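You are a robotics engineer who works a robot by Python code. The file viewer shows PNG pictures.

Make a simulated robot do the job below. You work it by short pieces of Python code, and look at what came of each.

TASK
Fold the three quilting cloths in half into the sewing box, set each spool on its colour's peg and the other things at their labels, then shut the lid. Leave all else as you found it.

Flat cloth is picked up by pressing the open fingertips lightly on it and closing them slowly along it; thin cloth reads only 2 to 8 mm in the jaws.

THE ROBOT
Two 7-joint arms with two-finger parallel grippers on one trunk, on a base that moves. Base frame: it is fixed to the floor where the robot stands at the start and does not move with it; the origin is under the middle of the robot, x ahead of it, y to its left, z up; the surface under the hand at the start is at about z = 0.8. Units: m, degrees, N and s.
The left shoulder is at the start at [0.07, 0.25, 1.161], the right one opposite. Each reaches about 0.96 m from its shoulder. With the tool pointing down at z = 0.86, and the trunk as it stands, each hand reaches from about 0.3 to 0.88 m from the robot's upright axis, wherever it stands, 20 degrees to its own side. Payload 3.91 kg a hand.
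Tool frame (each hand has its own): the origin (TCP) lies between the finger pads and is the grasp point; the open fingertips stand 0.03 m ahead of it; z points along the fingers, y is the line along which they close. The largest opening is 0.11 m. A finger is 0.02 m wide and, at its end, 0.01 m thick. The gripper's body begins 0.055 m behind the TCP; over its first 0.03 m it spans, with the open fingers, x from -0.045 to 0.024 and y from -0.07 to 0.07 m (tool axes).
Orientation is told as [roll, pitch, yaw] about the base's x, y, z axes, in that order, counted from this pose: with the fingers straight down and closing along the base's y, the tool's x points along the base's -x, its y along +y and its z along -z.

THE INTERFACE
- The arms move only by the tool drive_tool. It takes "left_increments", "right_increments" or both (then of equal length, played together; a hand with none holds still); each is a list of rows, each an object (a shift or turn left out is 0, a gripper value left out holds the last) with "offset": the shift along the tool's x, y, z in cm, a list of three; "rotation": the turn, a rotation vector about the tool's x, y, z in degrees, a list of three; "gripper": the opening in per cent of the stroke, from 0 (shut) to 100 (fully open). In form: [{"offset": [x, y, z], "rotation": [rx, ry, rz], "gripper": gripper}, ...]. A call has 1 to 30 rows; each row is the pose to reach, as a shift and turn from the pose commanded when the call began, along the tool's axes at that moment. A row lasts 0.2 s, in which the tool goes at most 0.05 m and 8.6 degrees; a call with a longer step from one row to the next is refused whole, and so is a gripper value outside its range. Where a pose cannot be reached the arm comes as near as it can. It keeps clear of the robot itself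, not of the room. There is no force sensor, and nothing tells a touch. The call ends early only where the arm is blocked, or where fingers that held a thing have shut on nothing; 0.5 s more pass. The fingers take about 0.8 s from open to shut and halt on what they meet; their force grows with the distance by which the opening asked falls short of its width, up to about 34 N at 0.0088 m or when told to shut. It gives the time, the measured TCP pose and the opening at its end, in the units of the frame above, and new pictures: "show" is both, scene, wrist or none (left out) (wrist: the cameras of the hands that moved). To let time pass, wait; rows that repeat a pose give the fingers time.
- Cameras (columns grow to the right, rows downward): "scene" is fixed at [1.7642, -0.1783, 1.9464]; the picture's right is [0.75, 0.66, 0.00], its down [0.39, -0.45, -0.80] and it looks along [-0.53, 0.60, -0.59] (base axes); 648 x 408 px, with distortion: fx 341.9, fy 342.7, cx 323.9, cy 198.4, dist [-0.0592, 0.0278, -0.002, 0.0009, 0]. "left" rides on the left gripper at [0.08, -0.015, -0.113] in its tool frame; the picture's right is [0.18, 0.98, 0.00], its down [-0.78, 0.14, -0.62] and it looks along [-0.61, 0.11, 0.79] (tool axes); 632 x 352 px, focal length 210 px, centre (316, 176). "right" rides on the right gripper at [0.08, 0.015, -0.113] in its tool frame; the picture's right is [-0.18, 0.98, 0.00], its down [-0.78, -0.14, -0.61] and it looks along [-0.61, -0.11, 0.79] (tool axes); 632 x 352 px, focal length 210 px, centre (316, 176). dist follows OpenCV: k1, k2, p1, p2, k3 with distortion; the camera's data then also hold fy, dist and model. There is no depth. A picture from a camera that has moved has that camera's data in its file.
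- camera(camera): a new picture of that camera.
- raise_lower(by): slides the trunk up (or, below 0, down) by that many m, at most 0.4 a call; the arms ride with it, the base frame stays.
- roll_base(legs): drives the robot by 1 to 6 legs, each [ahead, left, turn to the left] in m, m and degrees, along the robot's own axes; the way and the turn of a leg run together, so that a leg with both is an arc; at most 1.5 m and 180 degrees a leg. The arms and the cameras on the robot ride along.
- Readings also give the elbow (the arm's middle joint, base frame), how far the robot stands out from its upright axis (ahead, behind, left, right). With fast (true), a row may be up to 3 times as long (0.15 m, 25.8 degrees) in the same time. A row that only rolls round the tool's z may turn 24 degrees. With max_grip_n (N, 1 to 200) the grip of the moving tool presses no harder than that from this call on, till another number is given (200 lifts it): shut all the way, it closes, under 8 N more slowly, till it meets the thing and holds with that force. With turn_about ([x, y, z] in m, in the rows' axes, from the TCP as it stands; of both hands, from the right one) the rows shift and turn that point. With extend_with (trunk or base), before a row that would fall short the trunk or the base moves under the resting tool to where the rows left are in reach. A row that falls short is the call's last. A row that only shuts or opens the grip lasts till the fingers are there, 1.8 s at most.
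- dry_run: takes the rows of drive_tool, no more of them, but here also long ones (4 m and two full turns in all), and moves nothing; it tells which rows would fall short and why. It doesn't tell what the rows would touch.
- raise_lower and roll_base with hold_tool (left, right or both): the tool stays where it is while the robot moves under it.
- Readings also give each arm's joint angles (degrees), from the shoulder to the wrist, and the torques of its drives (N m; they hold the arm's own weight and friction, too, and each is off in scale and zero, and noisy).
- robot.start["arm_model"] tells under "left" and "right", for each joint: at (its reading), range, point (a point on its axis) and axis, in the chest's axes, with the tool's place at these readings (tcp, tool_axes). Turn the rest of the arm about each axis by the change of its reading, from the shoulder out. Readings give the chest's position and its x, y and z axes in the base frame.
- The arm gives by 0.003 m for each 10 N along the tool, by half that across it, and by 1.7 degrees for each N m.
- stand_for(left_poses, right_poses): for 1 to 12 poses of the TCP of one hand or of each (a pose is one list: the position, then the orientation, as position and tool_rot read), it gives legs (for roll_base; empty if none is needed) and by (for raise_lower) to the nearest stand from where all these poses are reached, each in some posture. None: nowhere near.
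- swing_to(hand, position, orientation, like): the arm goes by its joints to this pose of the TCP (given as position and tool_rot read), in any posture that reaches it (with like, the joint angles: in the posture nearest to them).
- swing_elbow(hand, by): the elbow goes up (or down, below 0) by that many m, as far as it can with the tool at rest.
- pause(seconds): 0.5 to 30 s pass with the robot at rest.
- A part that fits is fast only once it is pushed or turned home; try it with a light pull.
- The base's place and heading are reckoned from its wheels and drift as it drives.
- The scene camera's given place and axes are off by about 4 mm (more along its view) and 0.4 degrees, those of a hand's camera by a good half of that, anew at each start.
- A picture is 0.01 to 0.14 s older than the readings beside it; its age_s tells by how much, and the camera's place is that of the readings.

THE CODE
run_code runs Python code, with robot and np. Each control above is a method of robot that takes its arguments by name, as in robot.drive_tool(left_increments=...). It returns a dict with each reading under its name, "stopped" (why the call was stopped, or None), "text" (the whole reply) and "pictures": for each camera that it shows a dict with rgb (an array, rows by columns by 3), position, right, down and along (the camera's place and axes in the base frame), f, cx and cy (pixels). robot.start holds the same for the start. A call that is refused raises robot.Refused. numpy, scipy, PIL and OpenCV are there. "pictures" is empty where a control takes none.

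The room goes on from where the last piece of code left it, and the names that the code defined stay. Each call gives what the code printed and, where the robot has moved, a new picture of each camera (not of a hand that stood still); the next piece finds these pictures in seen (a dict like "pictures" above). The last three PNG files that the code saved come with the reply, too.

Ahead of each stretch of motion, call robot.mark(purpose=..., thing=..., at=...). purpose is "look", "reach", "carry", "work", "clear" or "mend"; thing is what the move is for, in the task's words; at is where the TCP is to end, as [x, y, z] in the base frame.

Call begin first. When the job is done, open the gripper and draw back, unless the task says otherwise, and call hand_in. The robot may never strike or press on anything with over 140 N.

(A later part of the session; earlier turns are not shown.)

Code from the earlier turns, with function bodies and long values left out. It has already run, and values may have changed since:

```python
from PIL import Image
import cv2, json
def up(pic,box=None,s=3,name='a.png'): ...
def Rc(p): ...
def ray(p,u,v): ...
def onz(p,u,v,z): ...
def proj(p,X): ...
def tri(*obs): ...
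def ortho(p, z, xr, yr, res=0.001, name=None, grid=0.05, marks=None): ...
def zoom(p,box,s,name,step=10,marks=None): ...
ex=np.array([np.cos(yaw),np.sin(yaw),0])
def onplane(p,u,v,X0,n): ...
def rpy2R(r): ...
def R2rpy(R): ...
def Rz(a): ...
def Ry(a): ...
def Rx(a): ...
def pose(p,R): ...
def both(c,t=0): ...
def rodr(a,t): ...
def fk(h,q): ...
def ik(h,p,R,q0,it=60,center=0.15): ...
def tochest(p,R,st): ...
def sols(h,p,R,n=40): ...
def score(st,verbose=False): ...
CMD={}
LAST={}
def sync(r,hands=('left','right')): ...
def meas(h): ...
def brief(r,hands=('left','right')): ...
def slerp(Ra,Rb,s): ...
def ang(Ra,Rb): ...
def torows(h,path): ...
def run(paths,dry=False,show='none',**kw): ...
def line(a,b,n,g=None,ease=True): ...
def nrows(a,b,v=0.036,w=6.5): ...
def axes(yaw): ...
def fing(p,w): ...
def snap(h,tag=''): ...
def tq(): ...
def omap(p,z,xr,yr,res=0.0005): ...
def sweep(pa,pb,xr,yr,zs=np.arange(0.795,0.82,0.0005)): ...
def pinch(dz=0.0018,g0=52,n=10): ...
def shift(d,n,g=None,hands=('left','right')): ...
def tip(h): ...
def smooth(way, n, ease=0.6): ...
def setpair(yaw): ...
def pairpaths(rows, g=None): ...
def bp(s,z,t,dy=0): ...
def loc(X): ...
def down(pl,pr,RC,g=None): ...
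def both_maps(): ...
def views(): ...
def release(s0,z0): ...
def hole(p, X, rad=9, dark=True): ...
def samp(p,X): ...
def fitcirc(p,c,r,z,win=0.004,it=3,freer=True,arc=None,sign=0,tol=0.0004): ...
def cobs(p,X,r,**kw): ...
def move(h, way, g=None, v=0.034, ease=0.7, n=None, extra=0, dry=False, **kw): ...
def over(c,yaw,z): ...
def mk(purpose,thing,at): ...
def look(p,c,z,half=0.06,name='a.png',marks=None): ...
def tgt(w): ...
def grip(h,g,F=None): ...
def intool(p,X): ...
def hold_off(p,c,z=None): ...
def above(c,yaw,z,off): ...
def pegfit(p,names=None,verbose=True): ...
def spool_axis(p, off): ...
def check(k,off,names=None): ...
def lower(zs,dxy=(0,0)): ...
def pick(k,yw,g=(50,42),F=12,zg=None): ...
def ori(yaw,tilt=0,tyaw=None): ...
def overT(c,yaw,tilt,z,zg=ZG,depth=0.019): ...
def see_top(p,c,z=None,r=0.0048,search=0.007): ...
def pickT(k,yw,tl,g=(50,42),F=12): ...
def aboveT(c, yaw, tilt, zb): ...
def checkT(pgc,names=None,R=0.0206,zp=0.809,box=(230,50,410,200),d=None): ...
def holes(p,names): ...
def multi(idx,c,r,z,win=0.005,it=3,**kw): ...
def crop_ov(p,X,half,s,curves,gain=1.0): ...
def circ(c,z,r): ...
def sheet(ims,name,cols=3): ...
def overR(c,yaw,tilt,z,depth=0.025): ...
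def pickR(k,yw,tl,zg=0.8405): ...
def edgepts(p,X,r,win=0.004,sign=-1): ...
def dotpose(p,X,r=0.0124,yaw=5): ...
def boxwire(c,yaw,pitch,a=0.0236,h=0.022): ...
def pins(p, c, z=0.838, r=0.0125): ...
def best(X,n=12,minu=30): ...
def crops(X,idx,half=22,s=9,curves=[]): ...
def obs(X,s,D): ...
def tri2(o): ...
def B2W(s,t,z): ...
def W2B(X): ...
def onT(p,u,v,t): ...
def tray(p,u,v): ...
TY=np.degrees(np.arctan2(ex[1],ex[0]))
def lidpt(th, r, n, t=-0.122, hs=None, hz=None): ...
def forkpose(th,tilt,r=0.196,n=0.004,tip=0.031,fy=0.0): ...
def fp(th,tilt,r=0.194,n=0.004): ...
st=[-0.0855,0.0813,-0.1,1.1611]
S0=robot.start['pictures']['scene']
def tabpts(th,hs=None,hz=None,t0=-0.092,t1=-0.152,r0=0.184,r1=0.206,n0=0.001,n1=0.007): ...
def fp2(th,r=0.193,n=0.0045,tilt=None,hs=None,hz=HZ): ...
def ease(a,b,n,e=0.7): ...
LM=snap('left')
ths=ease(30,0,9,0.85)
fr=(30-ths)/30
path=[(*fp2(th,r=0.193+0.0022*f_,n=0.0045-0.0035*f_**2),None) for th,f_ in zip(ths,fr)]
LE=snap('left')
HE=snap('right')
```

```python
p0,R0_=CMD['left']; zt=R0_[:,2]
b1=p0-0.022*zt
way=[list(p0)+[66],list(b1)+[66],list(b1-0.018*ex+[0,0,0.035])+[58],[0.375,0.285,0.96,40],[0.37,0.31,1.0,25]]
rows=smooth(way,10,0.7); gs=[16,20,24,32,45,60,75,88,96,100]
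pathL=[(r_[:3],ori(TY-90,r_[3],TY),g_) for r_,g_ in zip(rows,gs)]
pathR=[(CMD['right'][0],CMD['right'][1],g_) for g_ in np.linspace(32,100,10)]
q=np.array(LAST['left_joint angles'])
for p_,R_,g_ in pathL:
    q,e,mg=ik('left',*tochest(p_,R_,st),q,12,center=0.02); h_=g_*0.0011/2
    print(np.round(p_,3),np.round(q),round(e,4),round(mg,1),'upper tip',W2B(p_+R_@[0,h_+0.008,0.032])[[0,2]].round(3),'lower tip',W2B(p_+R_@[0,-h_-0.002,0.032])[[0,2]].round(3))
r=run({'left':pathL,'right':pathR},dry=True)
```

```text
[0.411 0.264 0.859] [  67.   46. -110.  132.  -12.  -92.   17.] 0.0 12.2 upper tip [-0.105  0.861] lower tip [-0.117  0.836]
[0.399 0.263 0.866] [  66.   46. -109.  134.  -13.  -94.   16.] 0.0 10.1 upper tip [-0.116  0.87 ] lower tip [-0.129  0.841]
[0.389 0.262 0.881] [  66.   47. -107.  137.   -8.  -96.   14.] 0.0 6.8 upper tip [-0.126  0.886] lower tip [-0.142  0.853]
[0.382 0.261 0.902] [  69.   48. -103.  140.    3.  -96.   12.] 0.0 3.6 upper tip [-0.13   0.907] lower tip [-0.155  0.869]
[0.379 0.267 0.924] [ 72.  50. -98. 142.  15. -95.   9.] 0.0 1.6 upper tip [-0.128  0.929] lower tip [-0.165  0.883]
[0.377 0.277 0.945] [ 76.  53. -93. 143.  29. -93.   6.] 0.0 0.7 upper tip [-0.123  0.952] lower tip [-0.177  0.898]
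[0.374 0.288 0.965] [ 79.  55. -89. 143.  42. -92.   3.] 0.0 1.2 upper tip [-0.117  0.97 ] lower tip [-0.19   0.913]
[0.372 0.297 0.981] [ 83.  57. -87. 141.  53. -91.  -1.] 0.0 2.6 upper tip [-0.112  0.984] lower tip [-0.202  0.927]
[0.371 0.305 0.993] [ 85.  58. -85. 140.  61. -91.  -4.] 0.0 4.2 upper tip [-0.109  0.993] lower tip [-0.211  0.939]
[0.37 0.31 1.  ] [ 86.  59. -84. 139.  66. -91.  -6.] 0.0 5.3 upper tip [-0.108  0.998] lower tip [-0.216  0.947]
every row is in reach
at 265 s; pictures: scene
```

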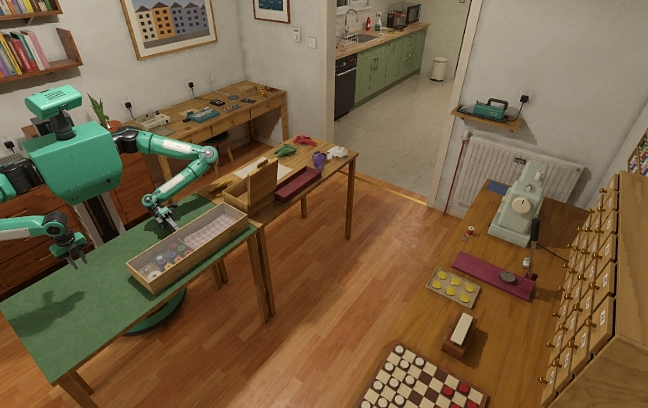

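```python
way=[list(p0)+[66],list(b1)+[65],[0.394,0.263,0.905,51],[0.397,0.275,0.96,31],[0.395,0.29,1.015,14]]
rows=smooth(way,11,0.7); gs=[16,20,24,30,40,52,66,80,90,97,100]
pathL=[(r_[:3],ori(TY-90,r_[3],TY),g_) for r_,g_ in zip(rows,gs)]
pathR=[(CMD['right'][0],CMD['right'][1],g_) for g_ in np.linspace(32,100,11)]
q=np.array(LAST['left_joint angles']); ok=True; prev=R0_
for p_,R_,g_ in pathL:
    q,e,mg=ik('left',*tochest(p_,R_,st),q,12,center=0.02); h_=g_*0.0011/2
    a_=ang(prev,R_); prev=R_; ok&=(a_<8.5 and mg>3)
    print(np.round(p_,3),round(mg,1),round(a_,1),'upper tip',W2B(p_+R_@[0,h_+0.008,0.032])[[0,2]].round(3),'lower tip',W2B(p_+R_@[0,-h_-0.002,0.032])[[0,2]].round(3))
if ok:
    mk('clear','lid',pathL[-1][0])
    r=run({'left':pathL,'right':pathR})
    LF=snap('left'); zoom(LF,(0,0,632,352),2,'a.png',step=0)
    S=snap('scene'); zoom(S,(105,180,275,305),7,'b.png',step=0)
```

```text
[0.411 0.264 0.859] 12.2 0.1 upper tip [-0.106  0.861] lower tip [-0.117  0.836]
[0.401 0.263 0.864] 10.2 0.7 upper tip [-0.115  0.868] lower tip [-0.129  0.839]
[0.397 0.263 0.877] 7.9 3.6 upper tip [-0.118  0.881] lower tip [-0.135  0.849]
[0.394 0.263 0.899] 5.6 8.1 upper tip [-0.118  0.899] lower tip [-0.144  0.865]
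[0.395 0.264 0.92 ] 5.1 7.7 upper tip [-0.114  0.919] lower tip [-0.152  0.88 ]
[0.396 0.27  0.941] 6.1 7.8 upper tip [-0.107  0.938] lower tip [-0.16   0.896]
[0.397 0.275 0.961] 8.2 7.2 upper tip [-0.1    0.956] lower tip [-0.171  0.914]
[0.397 0.28  0.98 ] 10.5 6.1 upper tip [-0.094  0.972] lower tip [-0.183  0.931]
[0.396 0.284 0.996] 12.8 4.9 upper tip [-0.09   0.985] lower tip [-0.192  0.948]
[0.396 0.288 1.008] 14.6 3.6 upper tip [-0.087  0.994] lower tip [-0.199  0.962]
[0.395 0.29  1.015] 15.7 2.1 upper tip [-0.086  0.999] lower tip [-0.203  0.97 ]
t 267.2 stopped None
  left [0.3955 0.2906 1.0162] [13.9, -0.2, -84.5] w 0.11 err mm [0.5 0.6 1.2] q [ 92.  54. -84. 129.  81. -92. -10.]
  right [ 0.4285 -0.1418  0.9608] [-0.3, 0.0, 5.2] w 0.11 err mm [-1.5 -1.8  0.8] q [ 100.   50. -104.  115.  -87.   82. -121.]
at 267 s; pictures: scene, right, left, a.png, b.png
```

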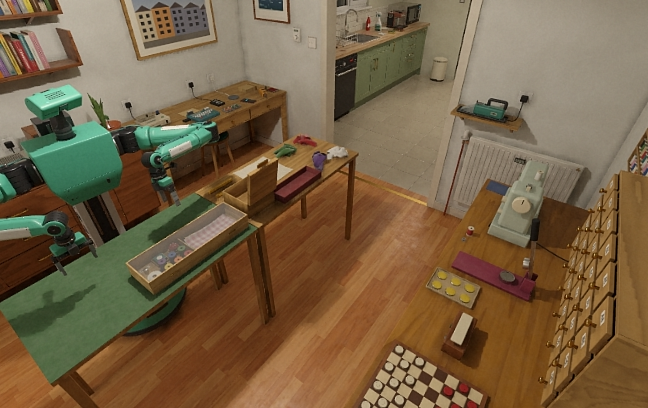

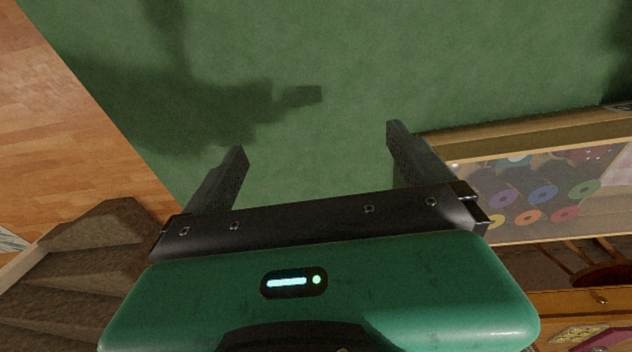

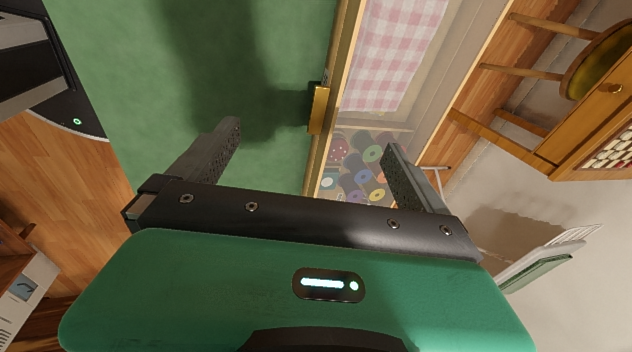

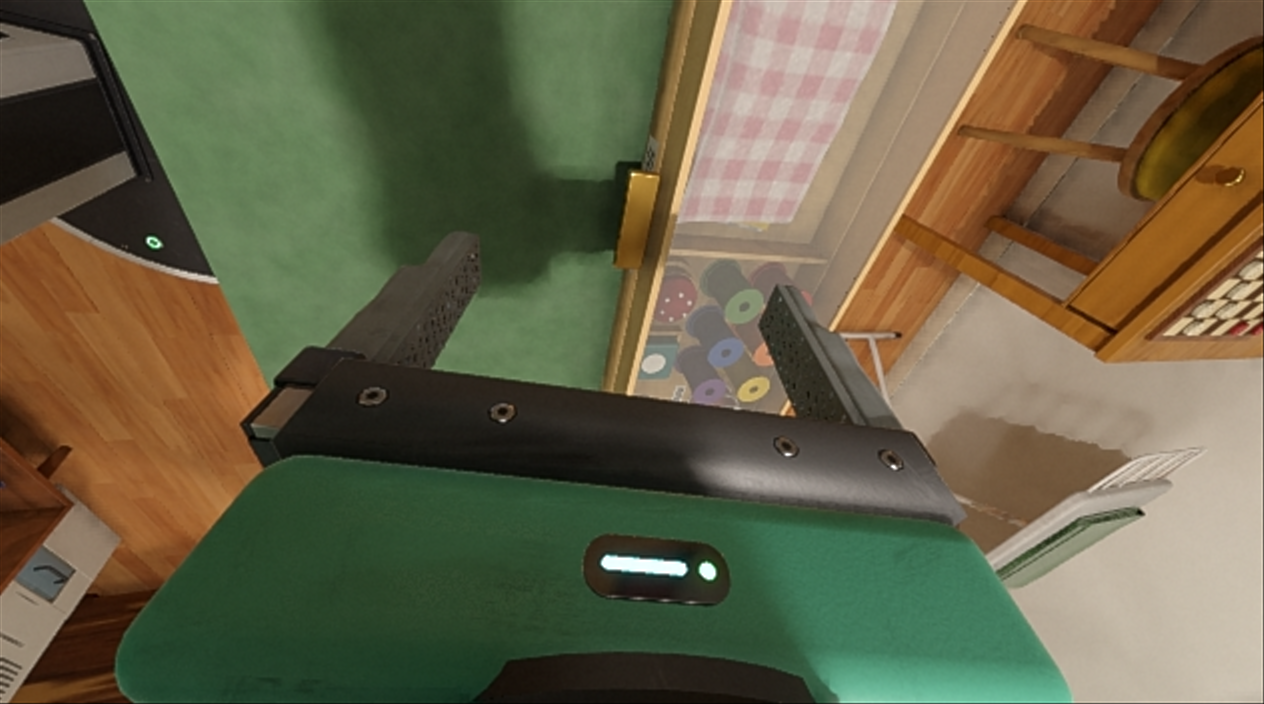

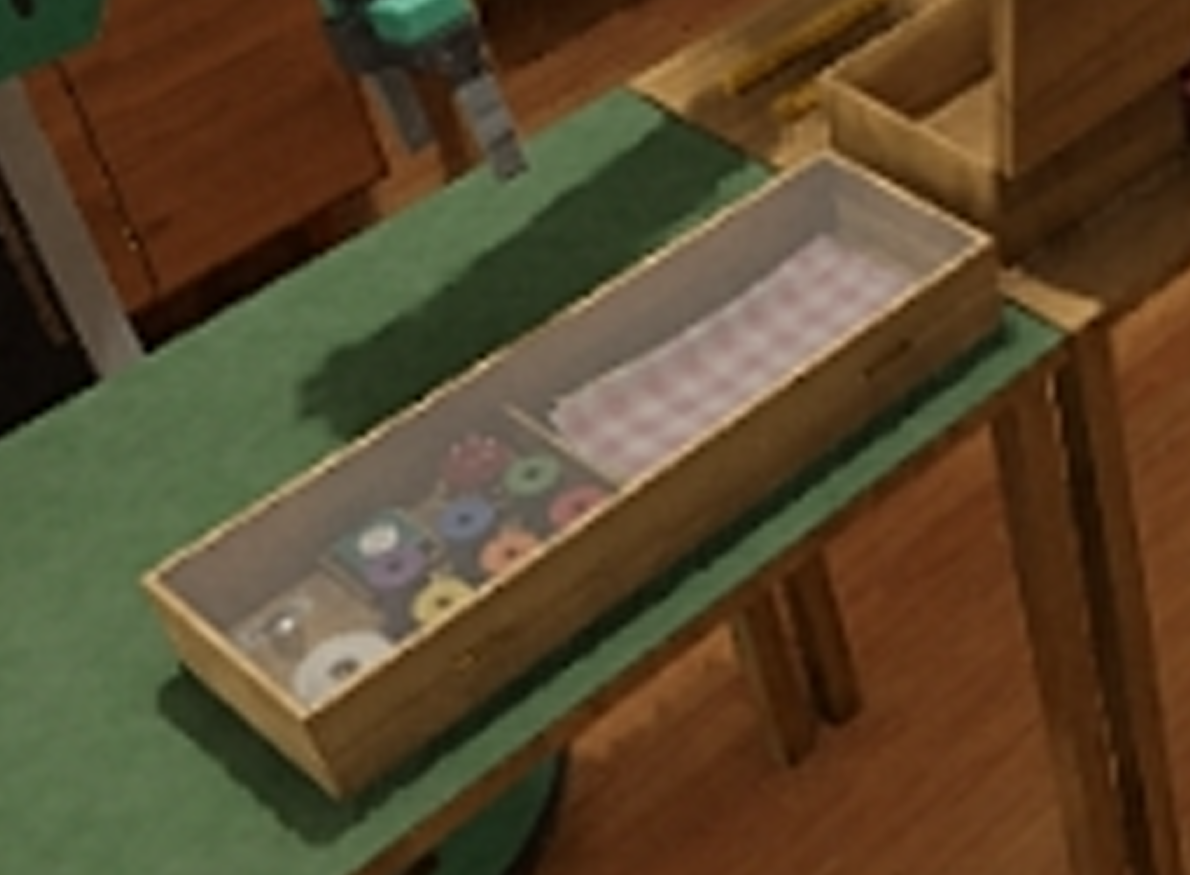

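```python
HF=snap('right')
a_=ortho(HE,0.875,(0.42,0.70),(-0.03,0.26),0.0005,None,grid=0); b_=ortho(HF,0.875,(0.42,0.70),(-0.03,0.26),0.0005,None,grid=0)
sheet([a_,b_],'a.png',cols=2)
A=cv2.GaussianBlur(S0['rgb'].astype(np.float32),(3,3),0); B=cv2.GaussianBlur(S['rgb'].astype(np.float32),(3,3),0)
B*=np.median(A/np.maximum(B,1),axis=(0,1))
D=np.abs(A-B).max(2); vis=(S['rgb']*0.5).astype(np.uint8); vis[D>25]=[255,0,255]
Image.fromarray(vis).resize((1296,816)).save('b.png')
```

```text
at 267 s; pictures: a.png, b.png
```

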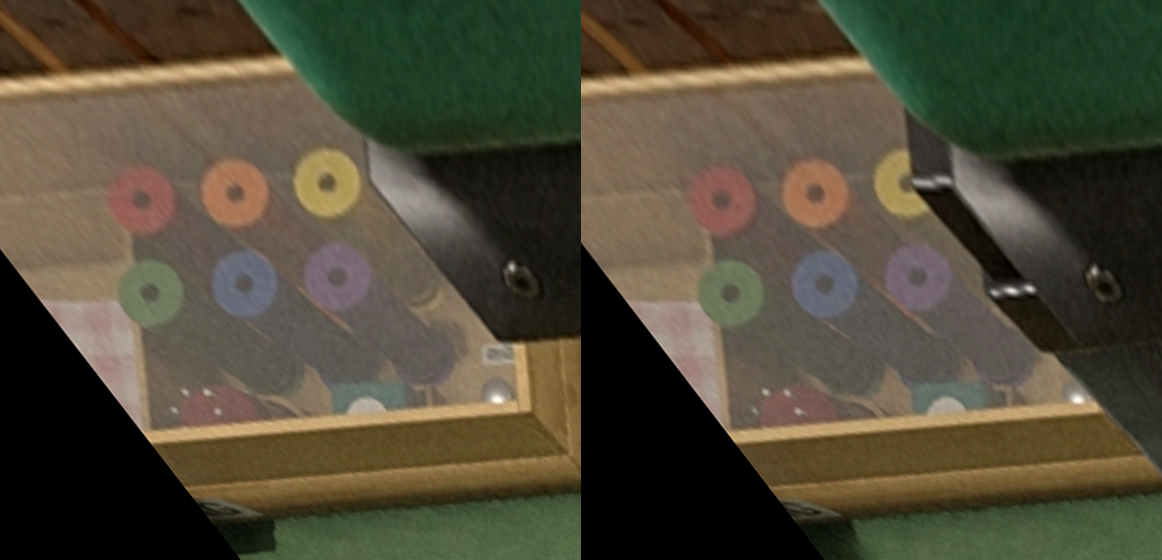

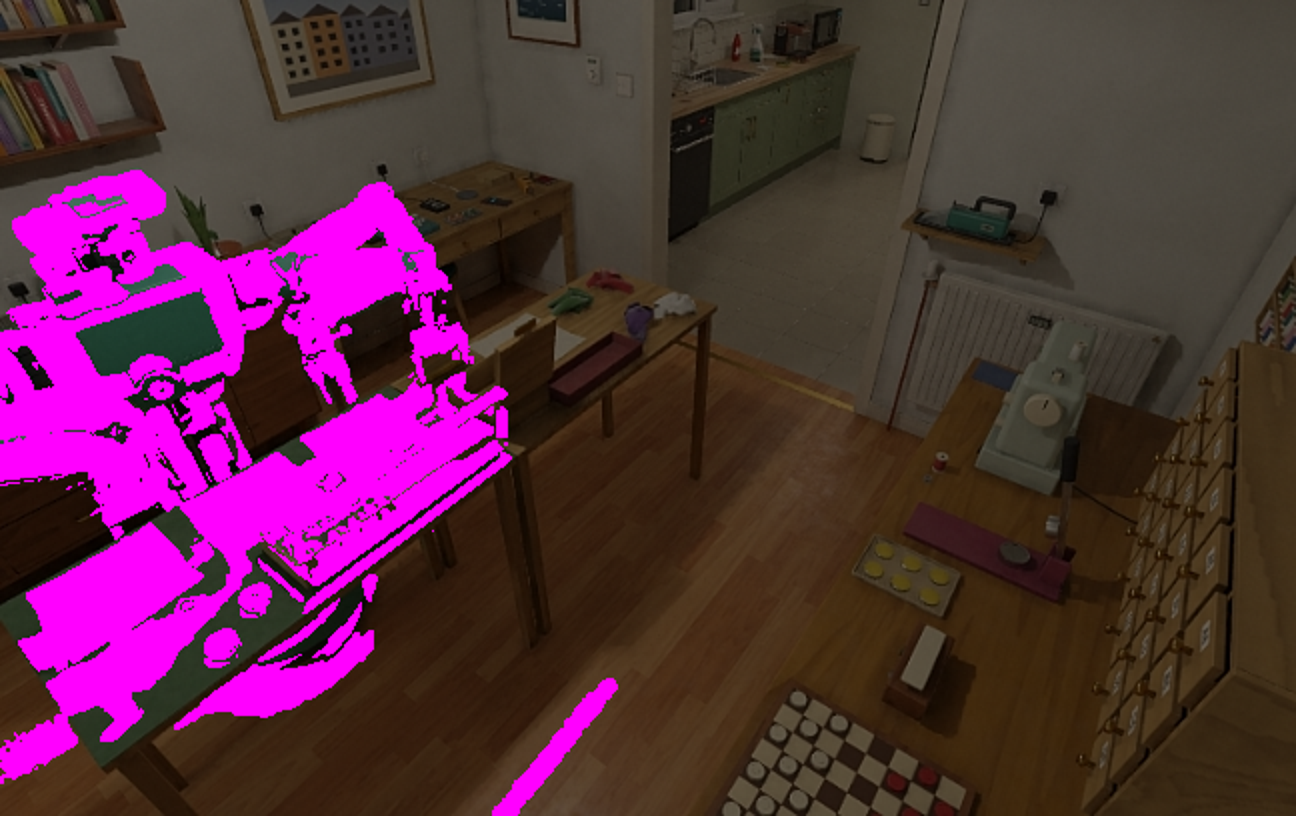

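```python
sheet([zoom(S0,(200,290,360,408),3.7,None,step=0),zoom(S,(200,290,360,408),3.7,None,step=0)],'a.png',cols=2)
```

```text
at 267 s; pictures: a.png
```

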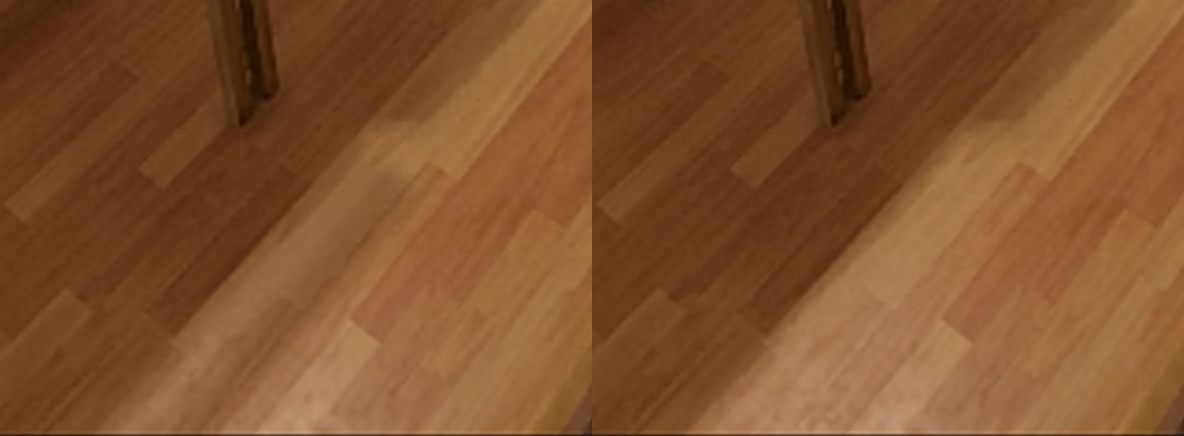

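Request:
hand_in()

```text
Handed in.
```

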